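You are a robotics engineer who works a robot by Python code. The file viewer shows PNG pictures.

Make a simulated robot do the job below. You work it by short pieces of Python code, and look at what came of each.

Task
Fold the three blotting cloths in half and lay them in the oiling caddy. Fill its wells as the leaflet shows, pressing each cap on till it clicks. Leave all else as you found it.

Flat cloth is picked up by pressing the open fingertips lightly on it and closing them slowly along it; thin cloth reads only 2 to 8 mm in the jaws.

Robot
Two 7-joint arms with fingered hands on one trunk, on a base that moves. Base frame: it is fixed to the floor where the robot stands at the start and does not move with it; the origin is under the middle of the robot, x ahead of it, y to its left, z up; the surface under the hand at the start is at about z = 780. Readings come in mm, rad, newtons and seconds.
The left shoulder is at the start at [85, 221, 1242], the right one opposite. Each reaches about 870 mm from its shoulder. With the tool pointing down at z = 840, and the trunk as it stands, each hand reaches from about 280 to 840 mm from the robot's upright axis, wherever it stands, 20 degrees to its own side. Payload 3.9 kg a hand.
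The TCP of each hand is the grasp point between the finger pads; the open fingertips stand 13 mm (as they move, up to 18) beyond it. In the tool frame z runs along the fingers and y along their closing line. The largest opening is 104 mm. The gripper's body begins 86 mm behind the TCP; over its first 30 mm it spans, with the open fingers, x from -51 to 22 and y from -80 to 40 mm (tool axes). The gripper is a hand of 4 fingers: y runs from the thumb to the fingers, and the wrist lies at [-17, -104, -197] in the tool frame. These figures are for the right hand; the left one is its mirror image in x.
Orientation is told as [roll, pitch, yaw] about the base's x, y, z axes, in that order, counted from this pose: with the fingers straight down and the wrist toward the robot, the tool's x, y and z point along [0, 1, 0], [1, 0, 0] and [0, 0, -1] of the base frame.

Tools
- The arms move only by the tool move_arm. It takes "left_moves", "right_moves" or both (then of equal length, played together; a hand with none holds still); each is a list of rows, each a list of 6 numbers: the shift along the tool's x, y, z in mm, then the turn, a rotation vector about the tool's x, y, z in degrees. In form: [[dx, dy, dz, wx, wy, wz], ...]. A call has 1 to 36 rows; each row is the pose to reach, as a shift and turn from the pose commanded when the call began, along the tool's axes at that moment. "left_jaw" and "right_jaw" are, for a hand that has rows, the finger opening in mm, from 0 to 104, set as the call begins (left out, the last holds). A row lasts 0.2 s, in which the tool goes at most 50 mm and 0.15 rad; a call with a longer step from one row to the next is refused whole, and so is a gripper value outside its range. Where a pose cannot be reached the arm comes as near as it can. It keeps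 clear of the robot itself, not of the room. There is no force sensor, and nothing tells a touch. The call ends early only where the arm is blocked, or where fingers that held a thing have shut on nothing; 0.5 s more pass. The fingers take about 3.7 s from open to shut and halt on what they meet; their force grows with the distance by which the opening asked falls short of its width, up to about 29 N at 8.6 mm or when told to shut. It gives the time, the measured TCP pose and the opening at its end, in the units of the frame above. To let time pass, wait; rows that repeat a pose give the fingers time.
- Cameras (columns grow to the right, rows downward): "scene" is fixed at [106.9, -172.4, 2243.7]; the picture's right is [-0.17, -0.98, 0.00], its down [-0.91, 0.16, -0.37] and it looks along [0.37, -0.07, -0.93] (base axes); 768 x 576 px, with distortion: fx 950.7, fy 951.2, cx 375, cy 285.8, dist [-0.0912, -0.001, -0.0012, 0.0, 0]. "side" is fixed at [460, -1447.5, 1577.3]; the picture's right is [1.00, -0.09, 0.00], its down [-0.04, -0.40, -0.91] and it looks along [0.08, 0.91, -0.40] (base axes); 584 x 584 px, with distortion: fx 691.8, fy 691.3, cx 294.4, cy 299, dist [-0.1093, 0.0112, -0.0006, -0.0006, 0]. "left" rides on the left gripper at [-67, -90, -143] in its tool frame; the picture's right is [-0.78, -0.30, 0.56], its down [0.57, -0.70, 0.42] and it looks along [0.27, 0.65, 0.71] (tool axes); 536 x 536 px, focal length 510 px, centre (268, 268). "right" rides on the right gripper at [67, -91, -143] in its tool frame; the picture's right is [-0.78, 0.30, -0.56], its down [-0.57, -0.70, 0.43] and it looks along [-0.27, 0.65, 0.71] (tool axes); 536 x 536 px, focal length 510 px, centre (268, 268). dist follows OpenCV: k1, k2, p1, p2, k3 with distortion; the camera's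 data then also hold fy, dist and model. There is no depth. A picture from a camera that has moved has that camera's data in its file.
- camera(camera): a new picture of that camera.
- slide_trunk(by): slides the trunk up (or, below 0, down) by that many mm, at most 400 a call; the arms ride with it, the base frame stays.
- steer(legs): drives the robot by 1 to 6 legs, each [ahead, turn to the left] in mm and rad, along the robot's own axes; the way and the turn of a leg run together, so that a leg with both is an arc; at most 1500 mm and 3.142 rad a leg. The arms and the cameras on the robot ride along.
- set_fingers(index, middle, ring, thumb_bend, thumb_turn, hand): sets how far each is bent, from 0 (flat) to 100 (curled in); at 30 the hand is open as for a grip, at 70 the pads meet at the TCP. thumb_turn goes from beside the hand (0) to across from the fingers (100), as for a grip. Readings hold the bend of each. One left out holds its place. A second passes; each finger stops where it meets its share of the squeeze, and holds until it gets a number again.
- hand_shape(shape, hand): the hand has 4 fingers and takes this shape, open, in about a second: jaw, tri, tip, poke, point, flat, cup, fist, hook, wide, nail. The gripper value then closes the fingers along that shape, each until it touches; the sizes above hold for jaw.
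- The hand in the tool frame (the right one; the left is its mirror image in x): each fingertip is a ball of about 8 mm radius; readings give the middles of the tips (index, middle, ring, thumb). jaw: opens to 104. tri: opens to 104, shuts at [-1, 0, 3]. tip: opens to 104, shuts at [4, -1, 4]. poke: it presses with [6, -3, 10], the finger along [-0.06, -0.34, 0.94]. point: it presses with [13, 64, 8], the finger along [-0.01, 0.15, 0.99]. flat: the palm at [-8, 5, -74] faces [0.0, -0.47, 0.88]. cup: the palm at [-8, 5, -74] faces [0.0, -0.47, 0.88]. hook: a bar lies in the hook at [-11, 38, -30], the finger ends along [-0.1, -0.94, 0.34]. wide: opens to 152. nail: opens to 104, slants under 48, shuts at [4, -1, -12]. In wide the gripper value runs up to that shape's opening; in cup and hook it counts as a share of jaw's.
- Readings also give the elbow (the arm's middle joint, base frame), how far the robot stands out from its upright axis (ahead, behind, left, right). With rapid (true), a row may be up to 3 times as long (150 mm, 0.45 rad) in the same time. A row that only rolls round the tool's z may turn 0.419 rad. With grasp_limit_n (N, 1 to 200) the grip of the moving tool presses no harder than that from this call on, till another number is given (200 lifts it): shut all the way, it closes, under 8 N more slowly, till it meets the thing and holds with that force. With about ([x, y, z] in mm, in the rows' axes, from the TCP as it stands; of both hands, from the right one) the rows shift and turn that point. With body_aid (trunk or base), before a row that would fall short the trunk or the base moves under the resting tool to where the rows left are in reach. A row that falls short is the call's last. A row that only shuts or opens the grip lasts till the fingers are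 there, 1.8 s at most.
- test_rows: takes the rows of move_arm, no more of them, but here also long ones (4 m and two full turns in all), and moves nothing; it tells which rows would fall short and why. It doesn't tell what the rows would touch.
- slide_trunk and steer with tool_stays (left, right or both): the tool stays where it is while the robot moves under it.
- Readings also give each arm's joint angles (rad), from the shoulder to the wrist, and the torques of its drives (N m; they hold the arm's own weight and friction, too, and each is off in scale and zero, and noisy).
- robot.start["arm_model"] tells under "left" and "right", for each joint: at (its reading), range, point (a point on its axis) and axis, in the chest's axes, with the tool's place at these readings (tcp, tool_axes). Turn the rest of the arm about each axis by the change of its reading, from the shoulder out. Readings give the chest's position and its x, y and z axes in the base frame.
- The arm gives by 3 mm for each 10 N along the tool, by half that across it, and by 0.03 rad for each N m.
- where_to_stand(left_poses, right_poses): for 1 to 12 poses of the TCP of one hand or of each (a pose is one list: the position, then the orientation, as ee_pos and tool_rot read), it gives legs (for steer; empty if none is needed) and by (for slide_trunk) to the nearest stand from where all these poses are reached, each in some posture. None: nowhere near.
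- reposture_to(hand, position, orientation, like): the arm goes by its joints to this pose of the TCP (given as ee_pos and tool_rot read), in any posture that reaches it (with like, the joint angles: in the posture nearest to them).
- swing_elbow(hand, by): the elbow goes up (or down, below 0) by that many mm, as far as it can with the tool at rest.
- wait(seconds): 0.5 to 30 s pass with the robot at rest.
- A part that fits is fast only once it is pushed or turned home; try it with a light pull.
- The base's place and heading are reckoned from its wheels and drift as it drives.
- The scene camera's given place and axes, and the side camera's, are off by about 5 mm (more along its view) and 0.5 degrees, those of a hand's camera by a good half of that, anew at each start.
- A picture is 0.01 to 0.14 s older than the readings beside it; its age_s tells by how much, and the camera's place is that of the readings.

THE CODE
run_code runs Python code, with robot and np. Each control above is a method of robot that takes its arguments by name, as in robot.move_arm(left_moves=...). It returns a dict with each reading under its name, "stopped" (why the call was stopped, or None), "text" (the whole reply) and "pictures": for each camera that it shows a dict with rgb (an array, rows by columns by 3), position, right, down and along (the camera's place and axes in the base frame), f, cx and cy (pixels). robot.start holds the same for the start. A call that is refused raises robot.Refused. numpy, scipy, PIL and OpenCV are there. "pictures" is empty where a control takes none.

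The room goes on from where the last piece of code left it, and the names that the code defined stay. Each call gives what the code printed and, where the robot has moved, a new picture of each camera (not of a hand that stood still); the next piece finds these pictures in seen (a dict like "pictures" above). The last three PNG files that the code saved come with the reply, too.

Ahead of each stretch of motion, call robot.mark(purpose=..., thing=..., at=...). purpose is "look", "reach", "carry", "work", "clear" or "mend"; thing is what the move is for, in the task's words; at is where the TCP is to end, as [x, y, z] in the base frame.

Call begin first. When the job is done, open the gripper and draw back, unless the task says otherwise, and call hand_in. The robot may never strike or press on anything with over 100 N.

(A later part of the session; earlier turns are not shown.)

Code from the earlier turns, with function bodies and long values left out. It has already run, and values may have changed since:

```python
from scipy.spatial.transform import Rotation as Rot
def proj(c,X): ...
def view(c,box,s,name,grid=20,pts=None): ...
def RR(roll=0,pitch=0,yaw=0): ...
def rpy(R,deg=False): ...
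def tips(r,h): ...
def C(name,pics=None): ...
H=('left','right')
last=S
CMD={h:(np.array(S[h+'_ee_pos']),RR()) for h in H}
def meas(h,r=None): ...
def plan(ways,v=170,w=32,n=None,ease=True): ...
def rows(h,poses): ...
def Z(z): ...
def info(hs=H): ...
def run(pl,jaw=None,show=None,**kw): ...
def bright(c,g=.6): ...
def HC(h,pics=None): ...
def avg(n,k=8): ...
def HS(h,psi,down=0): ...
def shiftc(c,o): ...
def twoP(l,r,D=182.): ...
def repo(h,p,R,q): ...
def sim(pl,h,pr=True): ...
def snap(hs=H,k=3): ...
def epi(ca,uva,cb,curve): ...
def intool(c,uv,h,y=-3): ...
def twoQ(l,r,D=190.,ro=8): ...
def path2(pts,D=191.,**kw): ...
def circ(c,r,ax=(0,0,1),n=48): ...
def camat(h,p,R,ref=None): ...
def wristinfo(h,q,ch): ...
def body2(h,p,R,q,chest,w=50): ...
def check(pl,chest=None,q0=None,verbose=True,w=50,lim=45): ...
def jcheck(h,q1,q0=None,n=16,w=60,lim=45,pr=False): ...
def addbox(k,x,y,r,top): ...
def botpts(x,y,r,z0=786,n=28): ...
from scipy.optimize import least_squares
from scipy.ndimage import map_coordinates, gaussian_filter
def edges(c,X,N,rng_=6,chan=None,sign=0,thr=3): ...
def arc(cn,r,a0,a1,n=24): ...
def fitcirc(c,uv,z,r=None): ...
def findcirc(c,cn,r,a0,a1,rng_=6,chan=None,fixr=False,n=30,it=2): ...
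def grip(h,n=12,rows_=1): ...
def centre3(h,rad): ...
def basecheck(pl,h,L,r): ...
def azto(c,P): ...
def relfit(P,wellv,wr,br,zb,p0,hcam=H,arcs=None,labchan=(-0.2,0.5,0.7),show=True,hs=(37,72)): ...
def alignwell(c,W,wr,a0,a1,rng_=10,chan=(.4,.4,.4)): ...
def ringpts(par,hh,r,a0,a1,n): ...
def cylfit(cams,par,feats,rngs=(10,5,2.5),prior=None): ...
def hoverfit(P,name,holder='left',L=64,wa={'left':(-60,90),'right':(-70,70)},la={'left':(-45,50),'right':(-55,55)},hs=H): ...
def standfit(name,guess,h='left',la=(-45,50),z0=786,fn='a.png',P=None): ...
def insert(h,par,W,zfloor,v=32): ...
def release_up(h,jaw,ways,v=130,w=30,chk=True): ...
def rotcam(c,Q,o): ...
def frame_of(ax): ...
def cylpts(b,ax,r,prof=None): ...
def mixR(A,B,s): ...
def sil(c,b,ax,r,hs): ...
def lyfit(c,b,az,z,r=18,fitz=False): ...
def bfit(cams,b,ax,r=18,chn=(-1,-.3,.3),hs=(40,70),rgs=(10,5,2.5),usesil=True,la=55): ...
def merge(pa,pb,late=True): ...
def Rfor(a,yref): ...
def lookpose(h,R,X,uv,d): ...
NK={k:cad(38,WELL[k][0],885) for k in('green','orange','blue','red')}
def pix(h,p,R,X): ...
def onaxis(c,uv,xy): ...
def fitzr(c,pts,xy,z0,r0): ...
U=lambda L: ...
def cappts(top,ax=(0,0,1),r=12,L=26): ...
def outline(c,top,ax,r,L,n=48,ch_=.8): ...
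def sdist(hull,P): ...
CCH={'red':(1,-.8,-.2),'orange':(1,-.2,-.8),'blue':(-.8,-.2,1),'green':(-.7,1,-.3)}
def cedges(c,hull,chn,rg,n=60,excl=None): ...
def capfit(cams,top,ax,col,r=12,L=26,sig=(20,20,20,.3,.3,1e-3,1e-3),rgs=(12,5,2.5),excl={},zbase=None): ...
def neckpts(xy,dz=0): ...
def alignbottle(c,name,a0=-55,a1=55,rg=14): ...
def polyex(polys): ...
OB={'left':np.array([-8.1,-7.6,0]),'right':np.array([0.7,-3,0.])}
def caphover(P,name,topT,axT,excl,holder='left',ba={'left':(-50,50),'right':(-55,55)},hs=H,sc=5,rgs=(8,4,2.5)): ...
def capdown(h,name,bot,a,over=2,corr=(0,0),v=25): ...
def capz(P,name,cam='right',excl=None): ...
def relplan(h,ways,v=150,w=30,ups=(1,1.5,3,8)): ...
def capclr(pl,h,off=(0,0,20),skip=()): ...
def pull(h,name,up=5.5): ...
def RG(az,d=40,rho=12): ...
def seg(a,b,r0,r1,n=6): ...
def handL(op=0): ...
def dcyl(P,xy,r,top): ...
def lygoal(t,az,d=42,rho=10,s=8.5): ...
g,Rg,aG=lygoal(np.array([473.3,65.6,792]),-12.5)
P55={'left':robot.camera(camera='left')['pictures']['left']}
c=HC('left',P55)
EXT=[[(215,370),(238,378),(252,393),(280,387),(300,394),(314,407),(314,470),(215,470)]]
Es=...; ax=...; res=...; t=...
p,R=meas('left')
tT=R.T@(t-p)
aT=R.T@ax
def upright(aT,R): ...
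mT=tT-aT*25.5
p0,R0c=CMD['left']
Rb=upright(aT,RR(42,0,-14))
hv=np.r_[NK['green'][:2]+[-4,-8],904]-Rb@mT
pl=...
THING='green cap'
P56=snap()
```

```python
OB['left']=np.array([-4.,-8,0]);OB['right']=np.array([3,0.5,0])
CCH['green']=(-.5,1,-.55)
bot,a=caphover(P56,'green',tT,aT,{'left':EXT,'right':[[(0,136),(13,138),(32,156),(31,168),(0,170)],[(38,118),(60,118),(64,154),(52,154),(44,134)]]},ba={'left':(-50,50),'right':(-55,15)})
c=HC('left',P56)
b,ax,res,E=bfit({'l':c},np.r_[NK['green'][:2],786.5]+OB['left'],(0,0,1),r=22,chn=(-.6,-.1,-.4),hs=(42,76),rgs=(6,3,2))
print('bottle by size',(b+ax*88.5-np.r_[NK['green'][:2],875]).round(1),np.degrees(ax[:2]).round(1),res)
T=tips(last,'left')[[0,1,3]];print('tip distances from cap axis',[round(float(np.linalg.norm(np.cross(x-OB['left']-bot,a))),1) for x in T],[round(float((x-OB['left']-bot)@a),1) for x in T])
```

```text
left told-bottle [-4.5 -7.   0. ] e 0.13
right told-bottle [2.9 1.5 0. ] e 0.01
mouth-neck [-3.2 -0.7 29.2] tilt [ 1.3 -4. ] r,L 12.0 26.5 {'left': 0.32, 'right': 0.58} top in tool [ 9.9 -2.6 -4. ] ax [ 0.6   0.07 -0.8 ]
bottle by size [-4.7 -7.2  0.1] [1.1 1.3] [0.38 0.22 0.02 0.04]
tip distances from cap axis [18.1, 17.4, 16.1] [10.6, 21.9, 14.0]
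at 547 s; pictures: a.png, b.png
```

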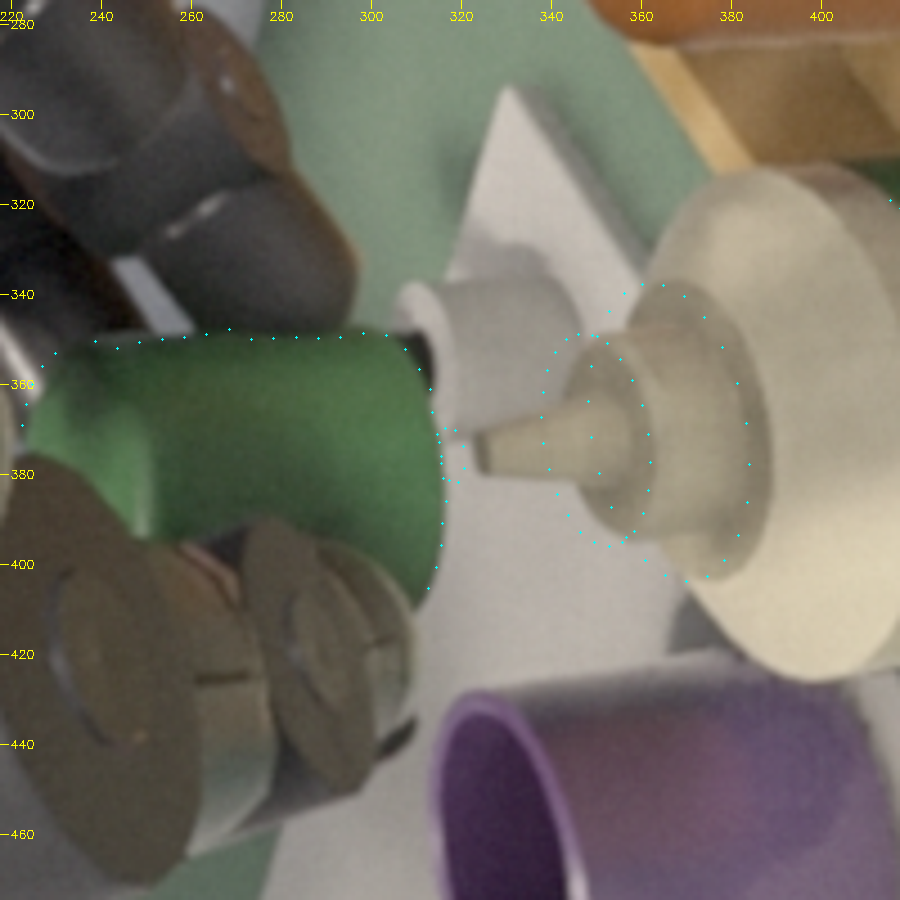

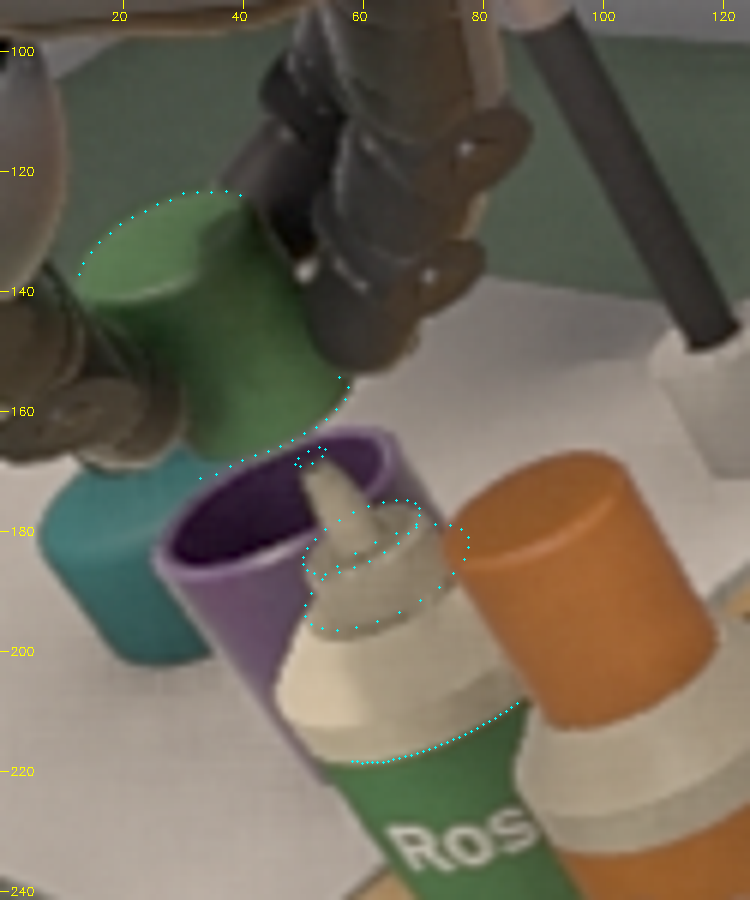

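```python
def chroma(c):
    c=dict(c);im=gaussian_filter(c['rgb'].astype(float),(.5,.5,0));c['rgb']=255*im/(im.sum(2,keepdims=True)+25);return c
def capfit2(cams,top,ax,chn,T,excl,rgs=(5,3,2),wT=1.5,L=25.8):
    ax0=np.array(ax,float)/np.linalg.norm(ax);u=np.cross(ax0,[.8,.5,.1]);u/=np.linalg.norm(u);w=np.cross(ax0,u)
    x=np.r_[top,0,0,12,L].astype(float);x0=x.copy();AX=lambda x:(ax0+u*x[3]+w*x[4])/np.linalg.norm(ax0+u*x[3]+w*x[4])
    for rg in rgs:
        Es={k:cedges(c,outline(c,x[:3],AX(x),x[5],x[6]),chn,rg,excl=polyex(excl[k]) if k in excl else None) for k,c in cams.items()}
        f=lambda x:np.r_[np.concatenate([sdist(outline(c,x[:3],AX(x),x[5],x[6]),Es[k][:,:2]) for k,c in cams.items()]),(x-x0)/np.array((5,5,5,.15,.15,.1,.2)),(np.linalg.norm(np.cross(T-x[:3],AX(x)),axis=1)-17.4)*wT]
        x=least_squares(f,x,loss='soft_l1',f_scale=.5,x_scale=[1,1,1,.03,.03,1,1],jac=lambda x:np.column_stack([(f(x+d)-f(x-d))/(2*np.abs(d).sum()) for d in np.diag([.05,.05,.05,.002,.002,.03,.05])])).x
    print('res',{k:round(float(np.median(np.abs(sdist(outline(c,x[:3],AX(x),x[5],x[6]),Es[k][:,:2])))),2) for k,c in cams.items()},'tips',np.linalg.norm(np.cross(T-x[:3],AX(x)),axis=1).round(1),'r,L',x[5:].round(1))
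    return x[:3],AX(x),x[6],Es
p,R=meas('left');T=tips(last,'left')[[0,1,3]]-OB['left']
cams={h:shiftc(HC(h,P56),OB[h]) for h in H}
ex={'left':EXT,'right':[[(0,136),(13,138),(32,156),(33,172),(0,172)],[(38,118),(60,118),(64,154),(52,154),(44,134)]]}
for hs in(('left',),H):
  for ch2 in(False,True):
    t,a,L_,Es=capfit2({h:(chroma(cams[h]) if ch2 else cams[h]) for h in hs},p+R@tT-OB['left'],R@aT,(-.3,1,-.8),T,ex)
    bot=t-a*L_;print(hs,ch2,'mouth-neck',(bot-np.r_[NK['green'][:2],875]).round(1),'tilt',np.degrees(a[:2]).round(1))
view(bright(cams['left'],.7),(200,300,400,440),5,'a.png',20,np.vstack([Es['left'][:,:2],proj(cams['left'],np.vstack([cappts(t,a,12,L_),neckpts(NK['green'][:2],-1.3)]))]))
view(bright(cams['right'],.7),(0,110,100,220),9,'b.png',20,np.vstack([Es['right'][:,:2],proj(cams['right'],np.vstack([cappts(t,a,12,L_),neckpts(NK['green'][:2],-1.3)]))]))
```

```text
res {'left': 0.42} tips [17.9 16.6 16.9] r,L [12.  25.8]
('left',) False mouth-neck [-2.2 -0.1 28.6] tilt [ 0.4 -3.8]
res {'left': 0.3} tips [17.9 16.3 17.2] r,L [12.  25.8]
('left',) True mouth-neck [-2.  -0.3 28.5] tilt [ 0.8 -2. ]
res {'left': 0.48, 'right': 0.78} tips [18.1 17.5 16.3] r,L [12.  26.1]
('left', 'right') False mouth-neck [-2.4 -0.1 29.3] tilt [-1.1 -5.9]
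res {'left': 0.42, 'right': 0.54} tips [18.  17.5 16.8] r,L [12.1 26.1]
('left', 'right') True mouth-neck [-0.1  1.3 29.4] tilt [-7.9 -8.4]
at 547 s; pictures: a.png, b.png
```

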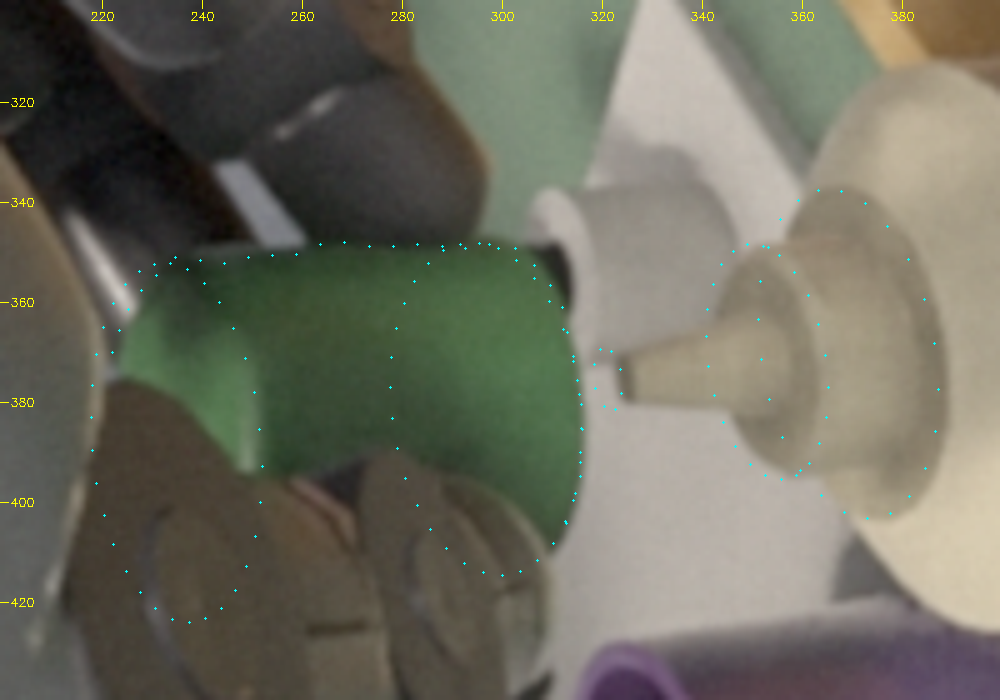

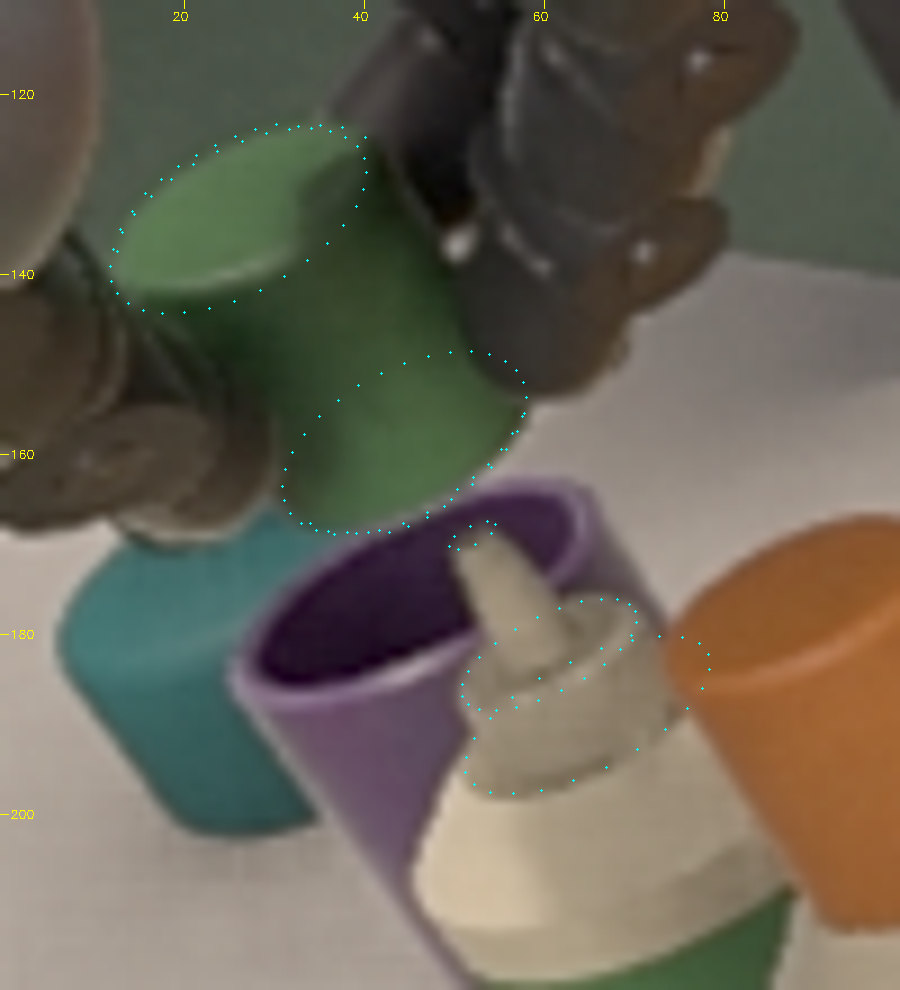

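```python
def topedge(c,t,a,r,a0,a1,n=16):
    o=np.array(c['position'])-t;e1=o-a*(o@a);e1/=np.linalg.norm(e1);e2=np.cross(a,e1);th=np.radians(np.linspace(a0,a1,n))
    return t+r*(np.outer(np.cos(th),e1)+np.outer(np.sin(th),e2))
# calibrate on orange
cR=cams['right']
to,ao,r_,L_,res,Es=capfit({'r':cR},np.r_[NK['orange'][:2],899.5],(0,0,1),'orange',12,25.8,sig=(3,3,.01,.001,.001,.3,.5),rgs=(5,3,2));print(to,r_,L_,res)
X=topedge(cR,to,ao,12,-50,30);E=edges(cR,X,topedge(cR,to,ao,13,-50,30),3,(-.33,-.33,-.33));print('orange edge offset px',E[:,3].round(1))
def capfit3(cams,top,ax,chn,T,excl,te,rgs=(4,2.5,2),wT=1.5,L=25.8,dep=1.0,sa=.06):
    ax0=np.array(ax,float)/np.linalg.norm(ax);u=np.cross(ax0,[.8,.5,.1]);u/=np.linalg.norm(u);w=np.cross(ax0,u)
    x=np.r_[top,0,0,12,L].astype(float);x0=x.copy();AX=lambda x:(ax0+u*x[3]+w*x[4])/np.linalg.norm(ax0+u*x[3]+w*x[4])
    TE=lambda k,x,r=11.8:topedge(cams[k],x[:3]-AX(x)*dep,AX(x),r,*te[k])
    for rg in rgs:
        Es={k:cedges(c,outline(c,x[:3],AX(x),x[5],x[6],ch_=1.0),chn,rg,excl=polyex(excl[k]) if k in excl else None) for k,c in cams.items()}
        Et={}
        for k in te:
            E=edges(cams[k],TE(k,x),TE(k,x,13),rg+1,(-.33,-.33,-.33));uv=proj(cams[k],TE(k,x));tt=np.gradient(uv,axis=0);tt/=np.linalg.norm(tt,axis=1)[:,None];Et[k]=(E[:,:2],np.c_[tt[:,1],-tt[:,0]])
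        f=lambda x:np.r_[np.concatenate([sdist(outline(c,x[:3],AX(x),x[5],x[6],ch_=1.0),Es[k][:,:2]) for k,c in cams.items()]),np.concatenate([((proj(cams[k],TE(k,x))-Et[k][0])*Et[k][1]).sum(1) for k in te]),(x-x0)/np.array((5,5,5,sa,sa,.1,.2)),(np.linalg.norm(np.cross(T-x[:3],AX(x)),axis=1)-17.4)*wT]
        x=least_squares(f,x,loss='soft_l1',f_scale=.5,x_scale=[1,1,1,.03,.03,1,1],jac=lambda x:np.column_stack([(f(x+d)-f(x-d))/(2*np.abs(d).sum()) for d in np.diag([.05,.05,.05,.002,.002,.03,.05])])).x
    print('res',{k:round(float(np.median(np.abs(sdist(outline(c,x[:3],AX(x),x[5],x[6],ch_=1.0),Es[k][:,:2])))),2) for k,c in cams.items()},'tips',np.linalg.norm(np.cross(T-x[:3],AX(x)),axis=1).round(1),'r,L',x[5:].round(1))
    return x[:3],AX(x),x[6],{k:np.vstack([Es[k][:,:2]]+([Et[k][0]] if k in Et else [])) for k in cams}
te={'left':(-12,20),'right':(-50,15)}
for hs in(('left',),H):
    t,a,L_,Es=capfit3({h:cams[h] for h in hs},p+R@tT-OB['left'],R@aT,(-.3,1,-.8),T,ex,{h:te[h] for h in hs})
    bot=t-a*L_;print(hs,'mouth-neck',(bot-np.r_[NK['green'][:2],875]).round(1),'tilt',np.degrees(a[:2]).round(1))
view(bright(cams['left'],.7),(200,300,400,440),5,'a.png',20,np.vstack([Es['left'][:,:2],proj(cams['left'],np.vstack([cappts(t,a,12,L_)]))]))
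view(bright(cams['right'],.7),(0,110,120,220),8,'b.png',20,np.vstack([Es['right'][:,:2],E[:,:2],proj(cams['right'],np.vstack([cappts(t,a,12,L_),cappts(to,ao,12,25.8)]))]))
```

```text
[ 517.37 -223.27  899.5 ] 12.254339411217435 25.903018967513276 {'r': 0.02}
orange edge offset px [1.2 1.2 1.5 1.8 1.5 1.5 1.5 1.8 1.8 1.8 1.8 2.  1.8 1.8 1.8 1.8]
res {'left': 0.43} tips [18. 17. 16.] r,L [12.  26.1]
('left',) mouth-neck [-3.9 -1.4 29. ] tilt [ 4.  -2.2]
res {'left': 0.45, 'right': 0.69} tips [18.1 17.5 16.3] r,L [12.  26.1]
('left', 'right') mouth-neck [-2.5 -0.1 29.3] tilt [-0.9 -5.5]
at 547 s; pictures: a.png, b.png
```

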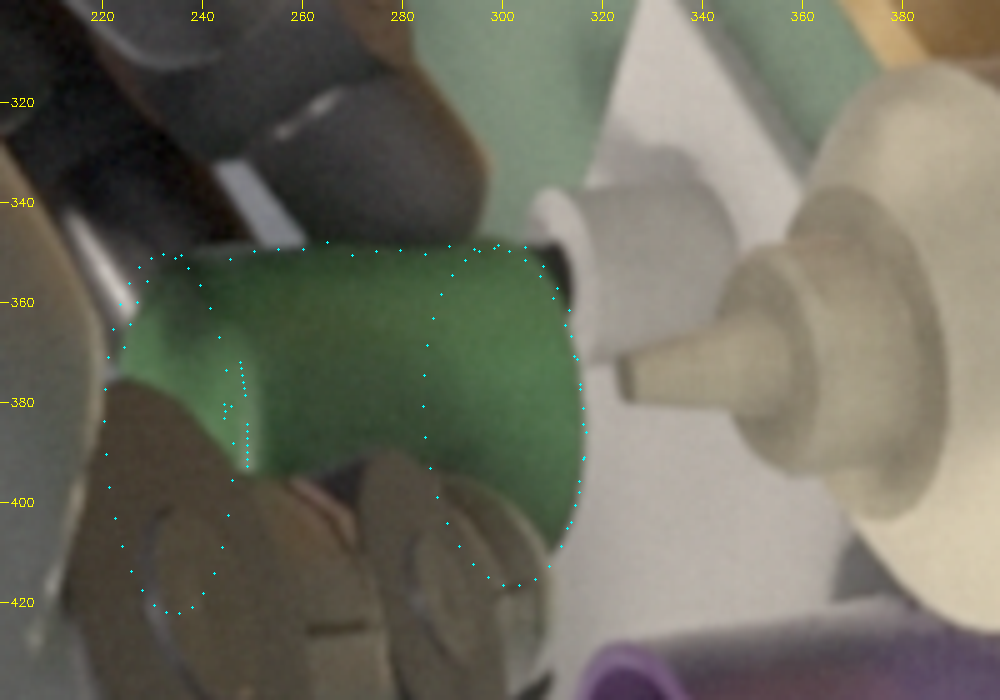

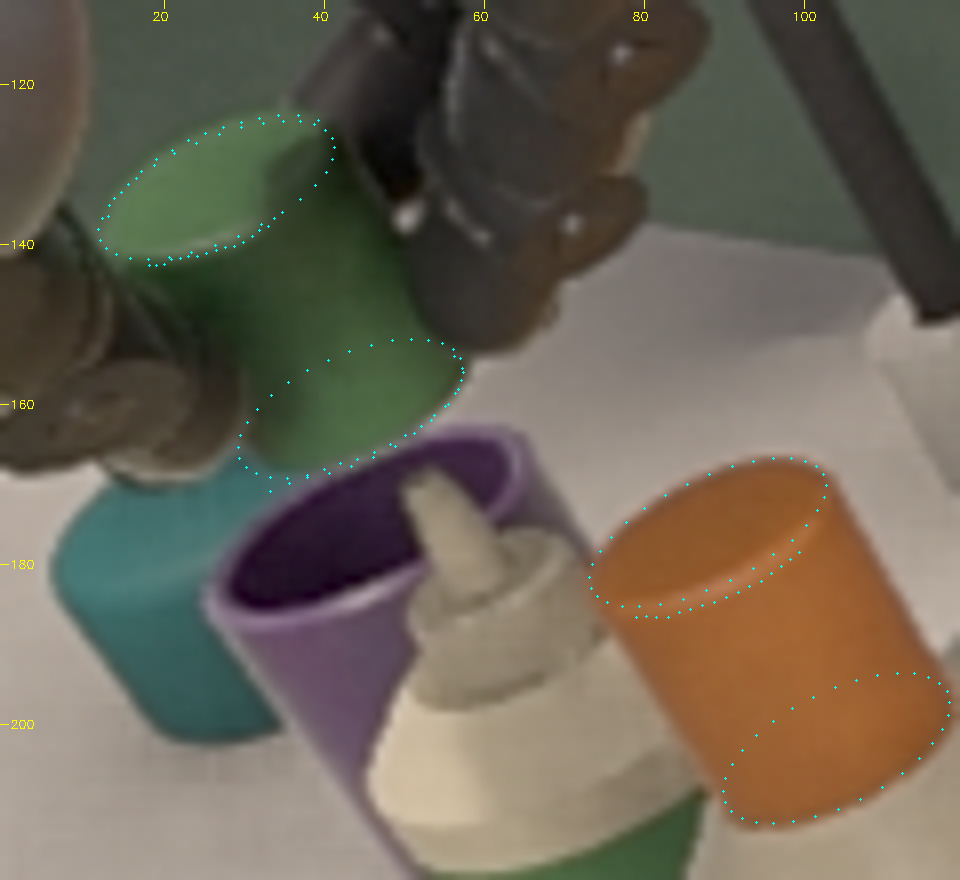

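```python
bot=np.r_[NK['green'][:2],875]+[-2.2,-.2,28.8];a=np.r_[np.radians([.6,-3.]),1];a/=np.linalg.norm(a)
gS=capdown('left','green',bot,a,-2.5,(0,0))
P57=snap()
view(bright(HC('right',P57),.7),(10,120,130,240),8,'b.png',20)
view(bright(HC('left',P57),.7),(200,290,400,450),5,'a.png',20)
```

```text
t=549.7 left [ 521.  -176.5  898.6] [ 37.87  -2.92 -13.92] w 12.1 err [-0.51 -0.37  3.61] 0.14 elb [305.0, 83.2, 1072.0]
left [[-7.8, 11.8, 3.9], [11.1, 15.2, 5.1], [30.1, -5.0, -63.8], [2.2, -17.2, 3.0]] [66.0, 64.0, 100.0, 62.0, 100.0] tq [9.45, -5.27, 2.75, 5.55, 0.17, 0.28, 0.14]
nominal seat z 892.5
at 550 s; pictures: scene, left, side, b.png, a.png
```

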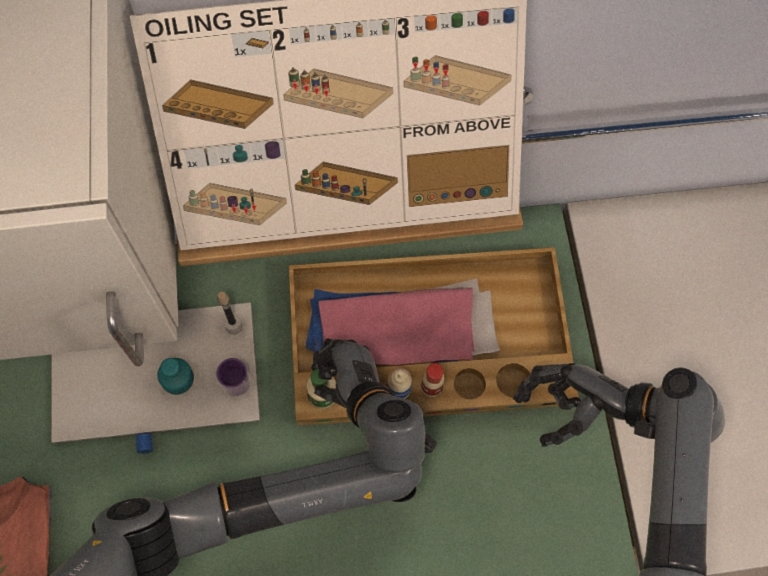

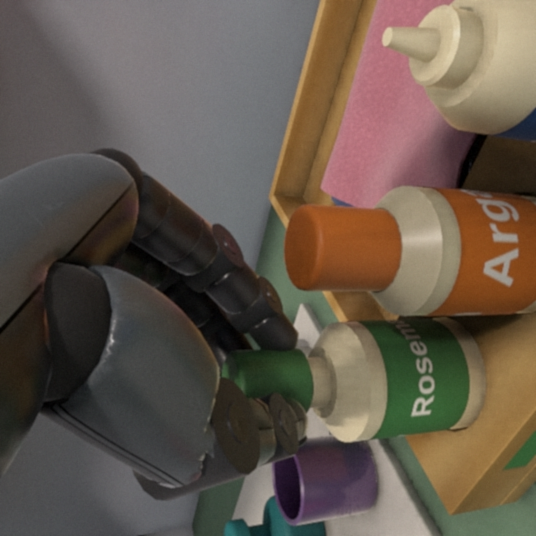

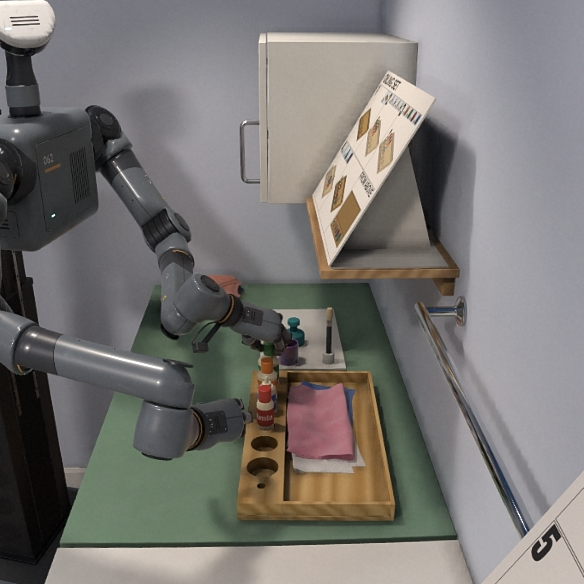

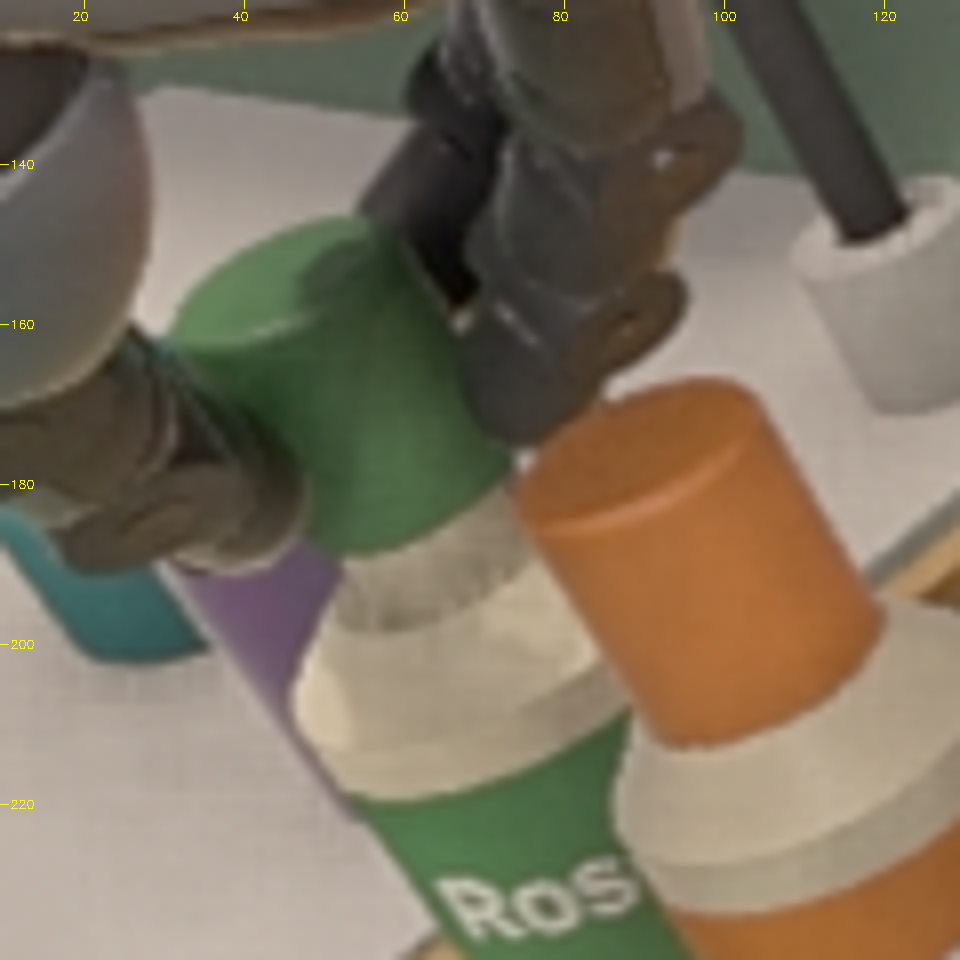

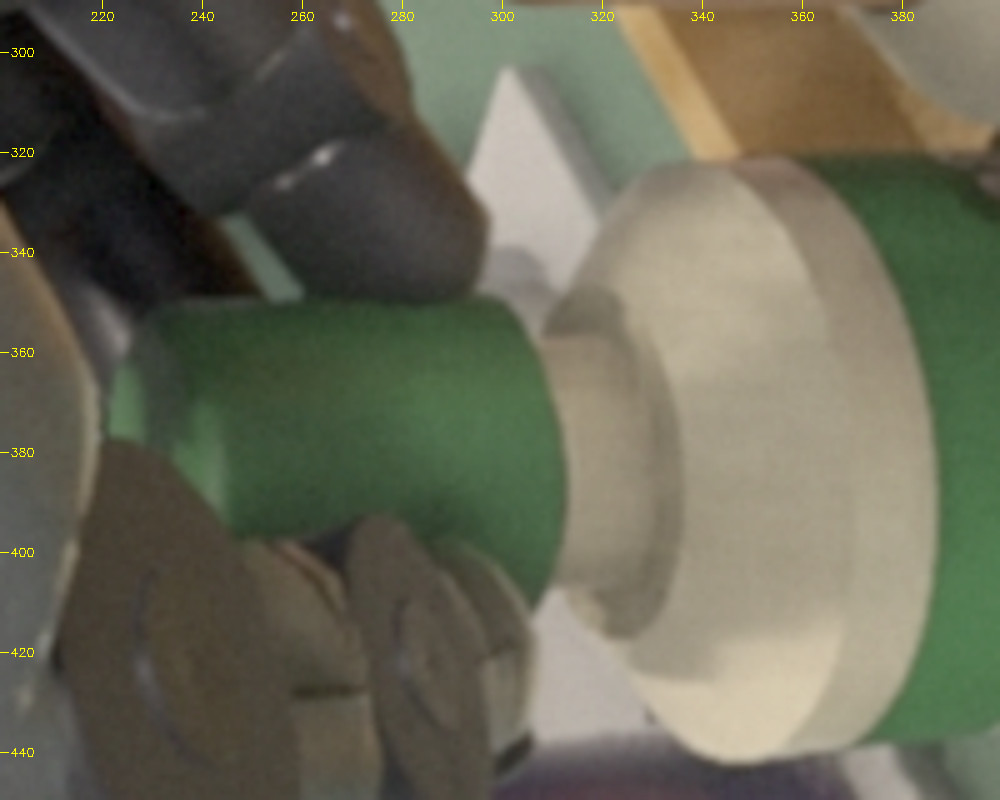

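```python
Sc=avg('scene',12);Sd=avg('side',12)
cs=C('scene',{'scene':Sc});cd=C('side',{'side':Sd})
view(bright(cs,.6),(295,355,345,410),18,'a.png',10)
view(bright(cd,.6),(245,330,295,385),18,'b.png',10)
for h in H:
    c,d,e,E=alignbottle(shiftc(HC(h,P57),OB[h]),'green',*{'left':(-50,50),'right':(-55,15)}[h],6);print(h,d,e)
print(proj(cs,np.r_[NK['green'][:2],881]),proj(cd,np.r_[NK['green'][:2],881]))
```

```text
left [-0.47 -0.24  0.  ] 0.12009059146383017
right [-0.89 -0.15  0.  ] 0.057996590874545006
[[320.11 382.18]] [[268.26 353.64]]
at 550 s; pictures: a.png, b.png
```

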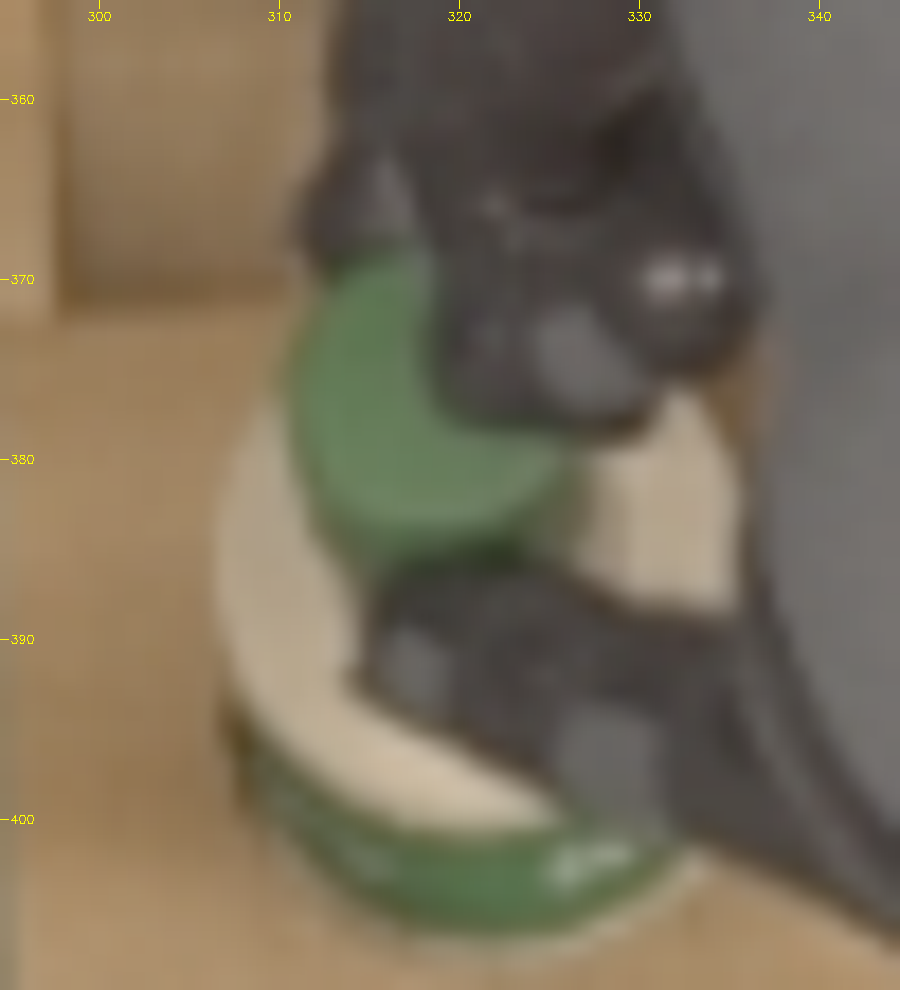

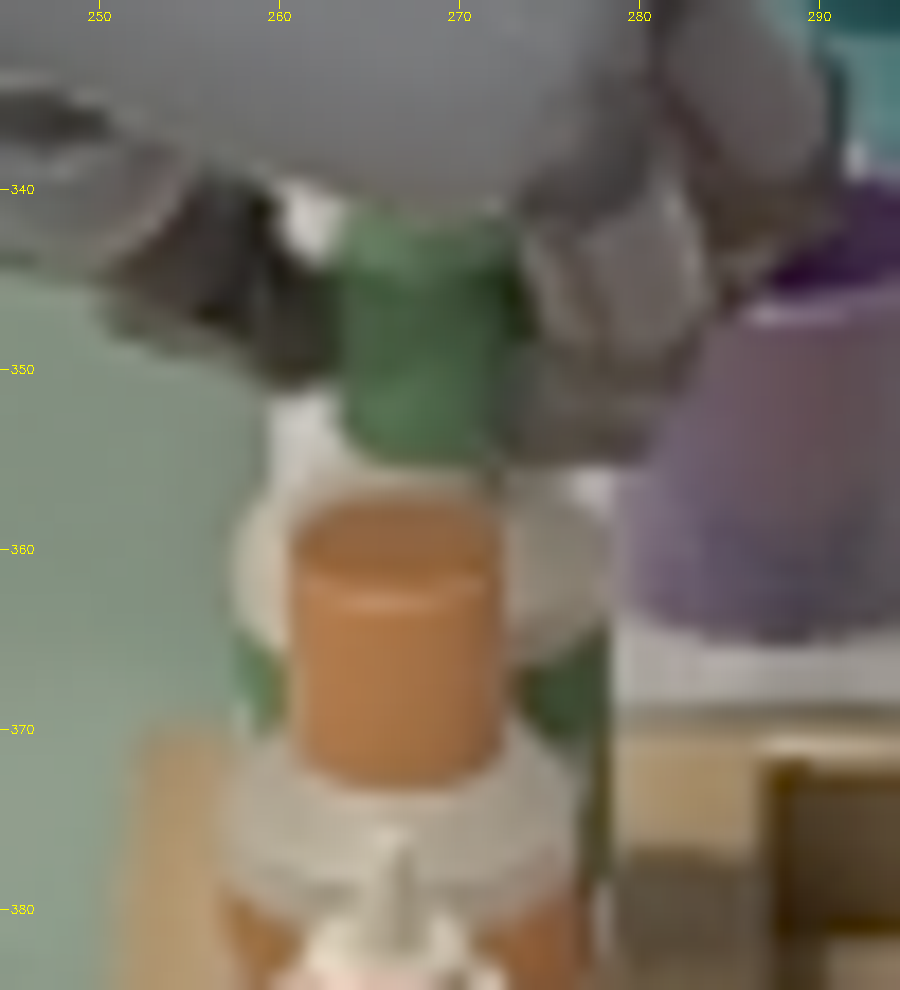

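```python
p,R=CMD['left'];d=np.array([-1.8,-1.3,0])
robot.mark(purpose='mend',thing='green cap',at=[float(x) for x in p+d])
r=run({'left':[(np.r_[p[:2],898.5],R),(np.r_[(p+d*.5)[:2],900.5],R),(np.r_[(p+d)[:2],900.5],R),(np.r_[(p+d)[:2],898.5],R),(np.r_[(p+d)[:2],896.5],R),(np.r_[(p+d)[:2],894.5],R)]});info(['left'])
P58=snap(k=10)
view(bright(HC('right',P58),.7),(10,120,130,240),8,'b.png',20)
view(bright(HC('left',P58),.7),(200,290,400,450),5,'a.png',20)
view(bright(C('side',P58),.6),(245,330,295,385),18,'c.png',10)
```

```text
t=551.4 left [ 518.9 -177.4  894.5] [ 37.93  -2.69 -13.81] w 12.7 err [-0.81  0.03  0.  ] 0.29 elb [303.1, 82.0, 1071.0]
left [[-8.2, 13.1, 3.6], [11.5, 13.8, 4.5], [30.1, -5.0, -63.8], [-0.6, -18.6, 2.9]] [66.0, 65.0, 100.0, 62.0, 100.0] tq [13.25, -5.15, 4.01, 6.26, -1.38, -0.22, 0.02]
at 551 s; pictures: scene, left, side, b.png, a.png, c.png
```

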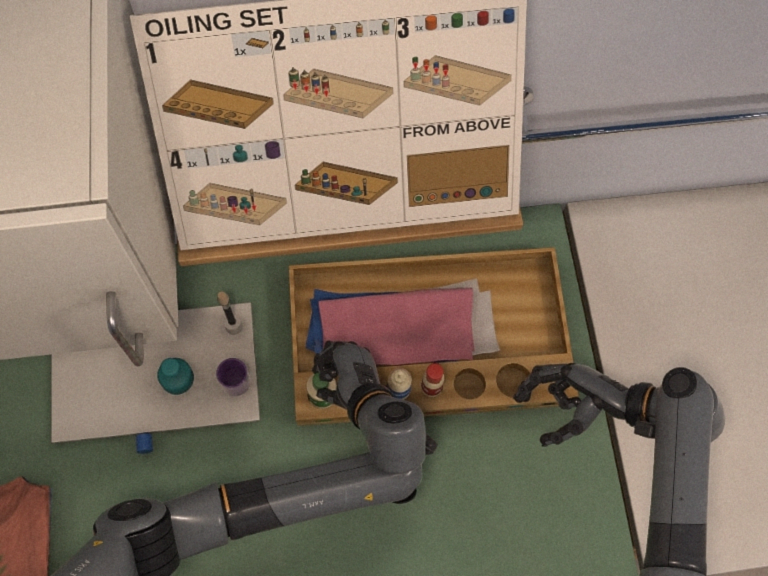

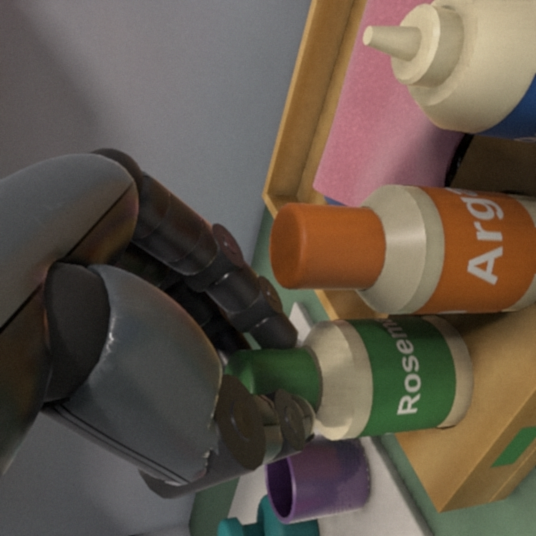

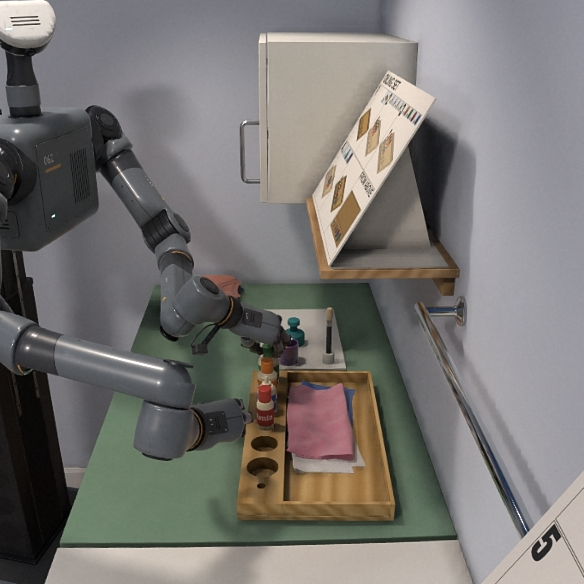

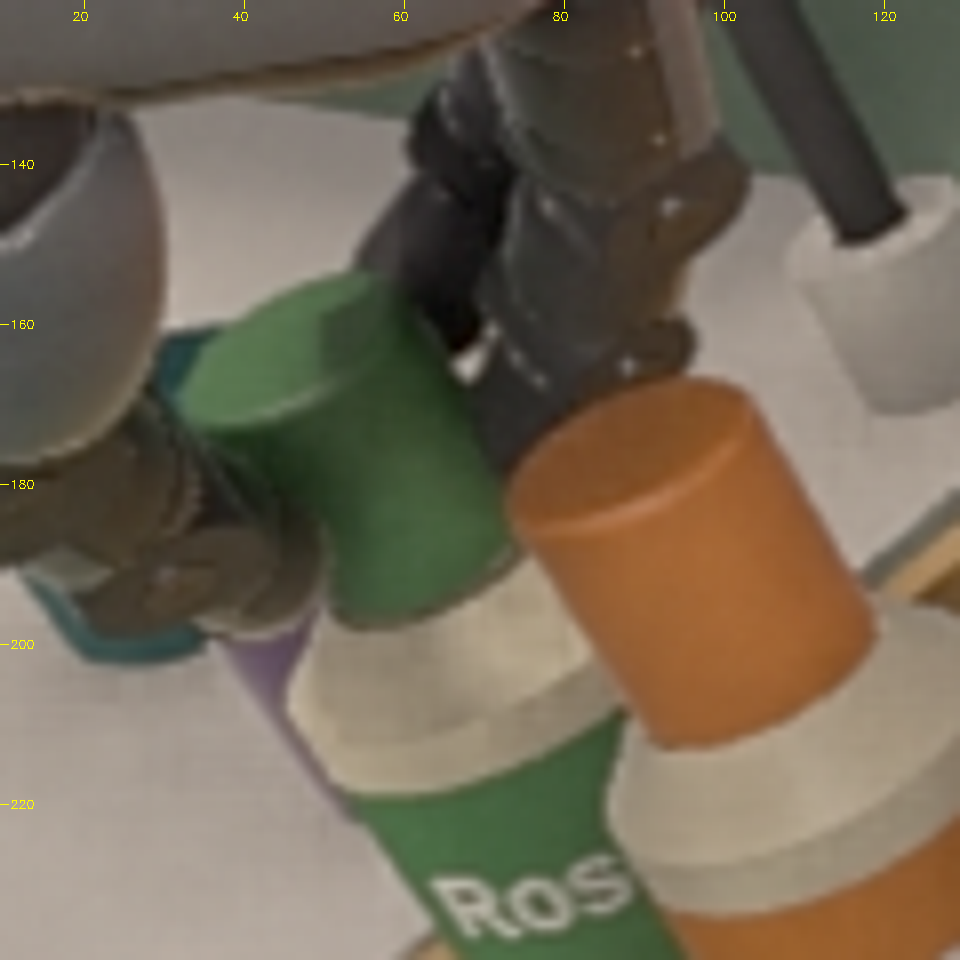

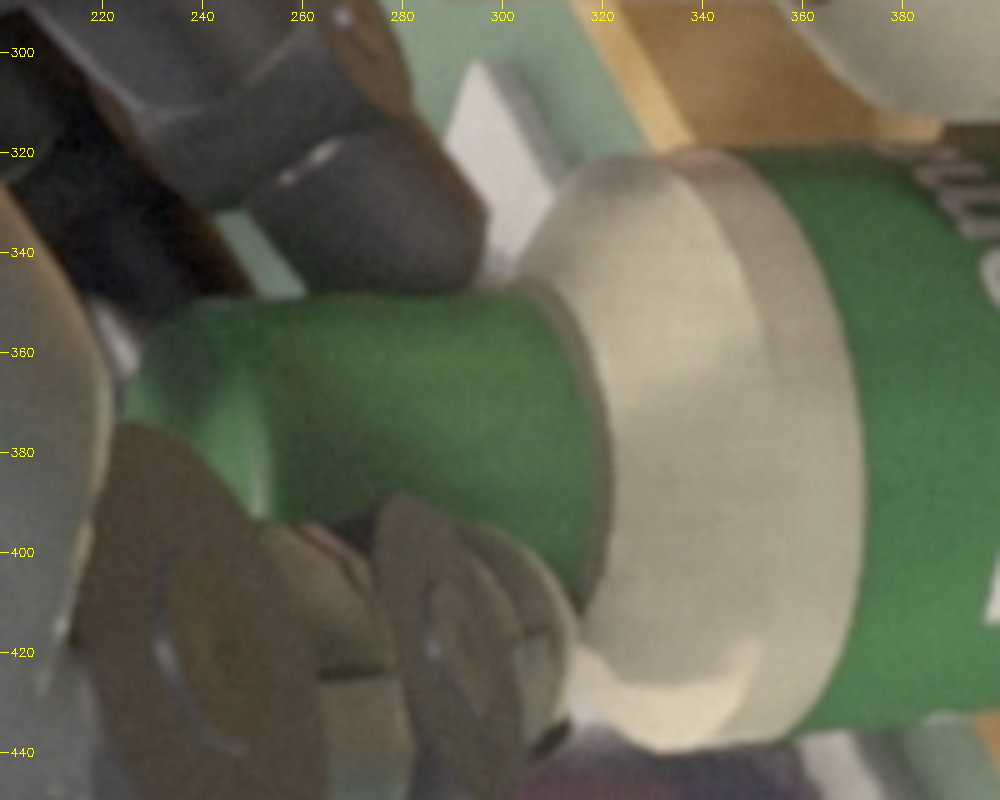

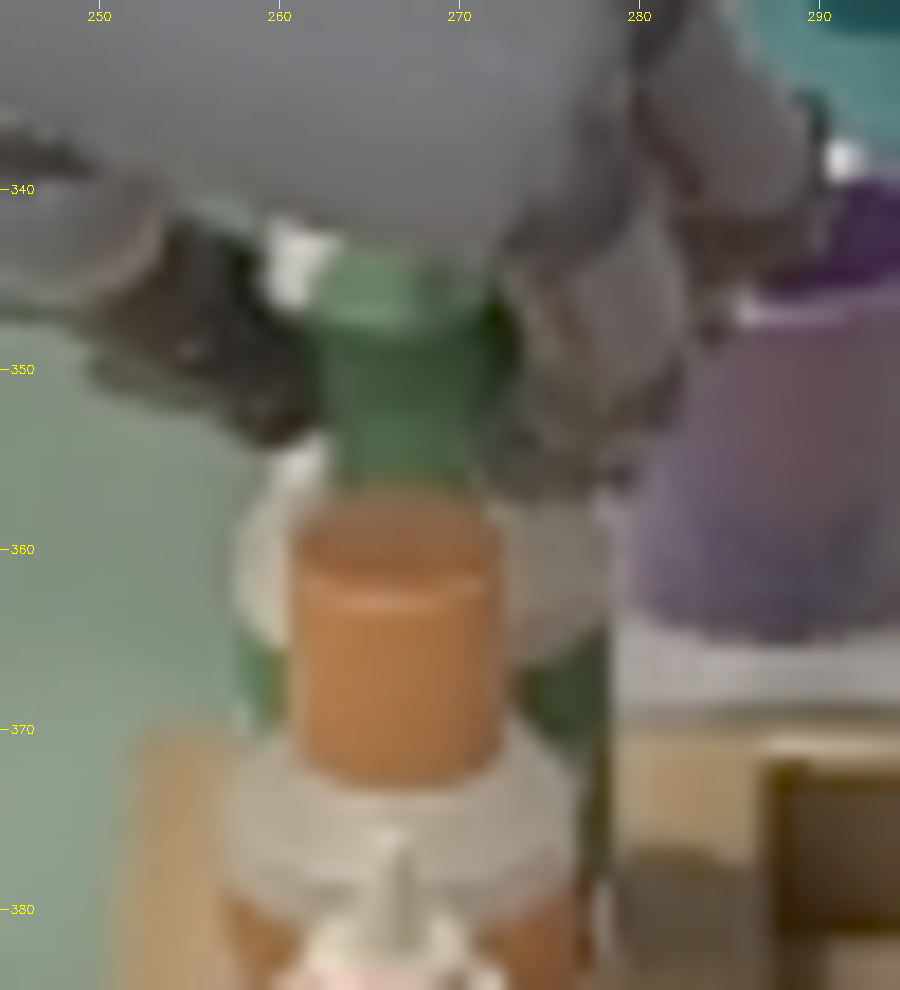

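```python
p,R=CMD['left']
robot.mark(purpose='work',thing='green cap',at=[float(p[0]),float(p[1]),891.5])
r=run({'left':[(p-Z(d),R) for d in(2,4,6,8)]});info(['left'])
P59=snap();print(capz(P59,'green','left'))
view(bright(HC('right',P59),.7),(10,120,130,240),8,'b.png',20)
view(bright(HC('left',P59),.7),(200,290,400,450),5,'a.png',20)
```

```text
t=552.6 left [ 519.3 -177.4  890.5] [ 37.87  -3.04 -13.81] w 12.4 err [-0.41  0.03  4.  ] 0.2 elb [302.0, 81.0, 1071.1]
left [[-8.1, 11.9, 4.2], [11.2, 15.4, 4.3], [30.1, -5.0, -63.8], [3.0, -18.3, 3.2]] [67.0, 65.0, 100.0, 62.0, 100.0] tq [9.0, -4.87, 3.18, 4.43, 0.15, 0.29, 0.15]
(872.74, array([-0.  ,  0.48,  0.  ]))
at 553 s; pictures: scene, left, side, b.png, a.png
```

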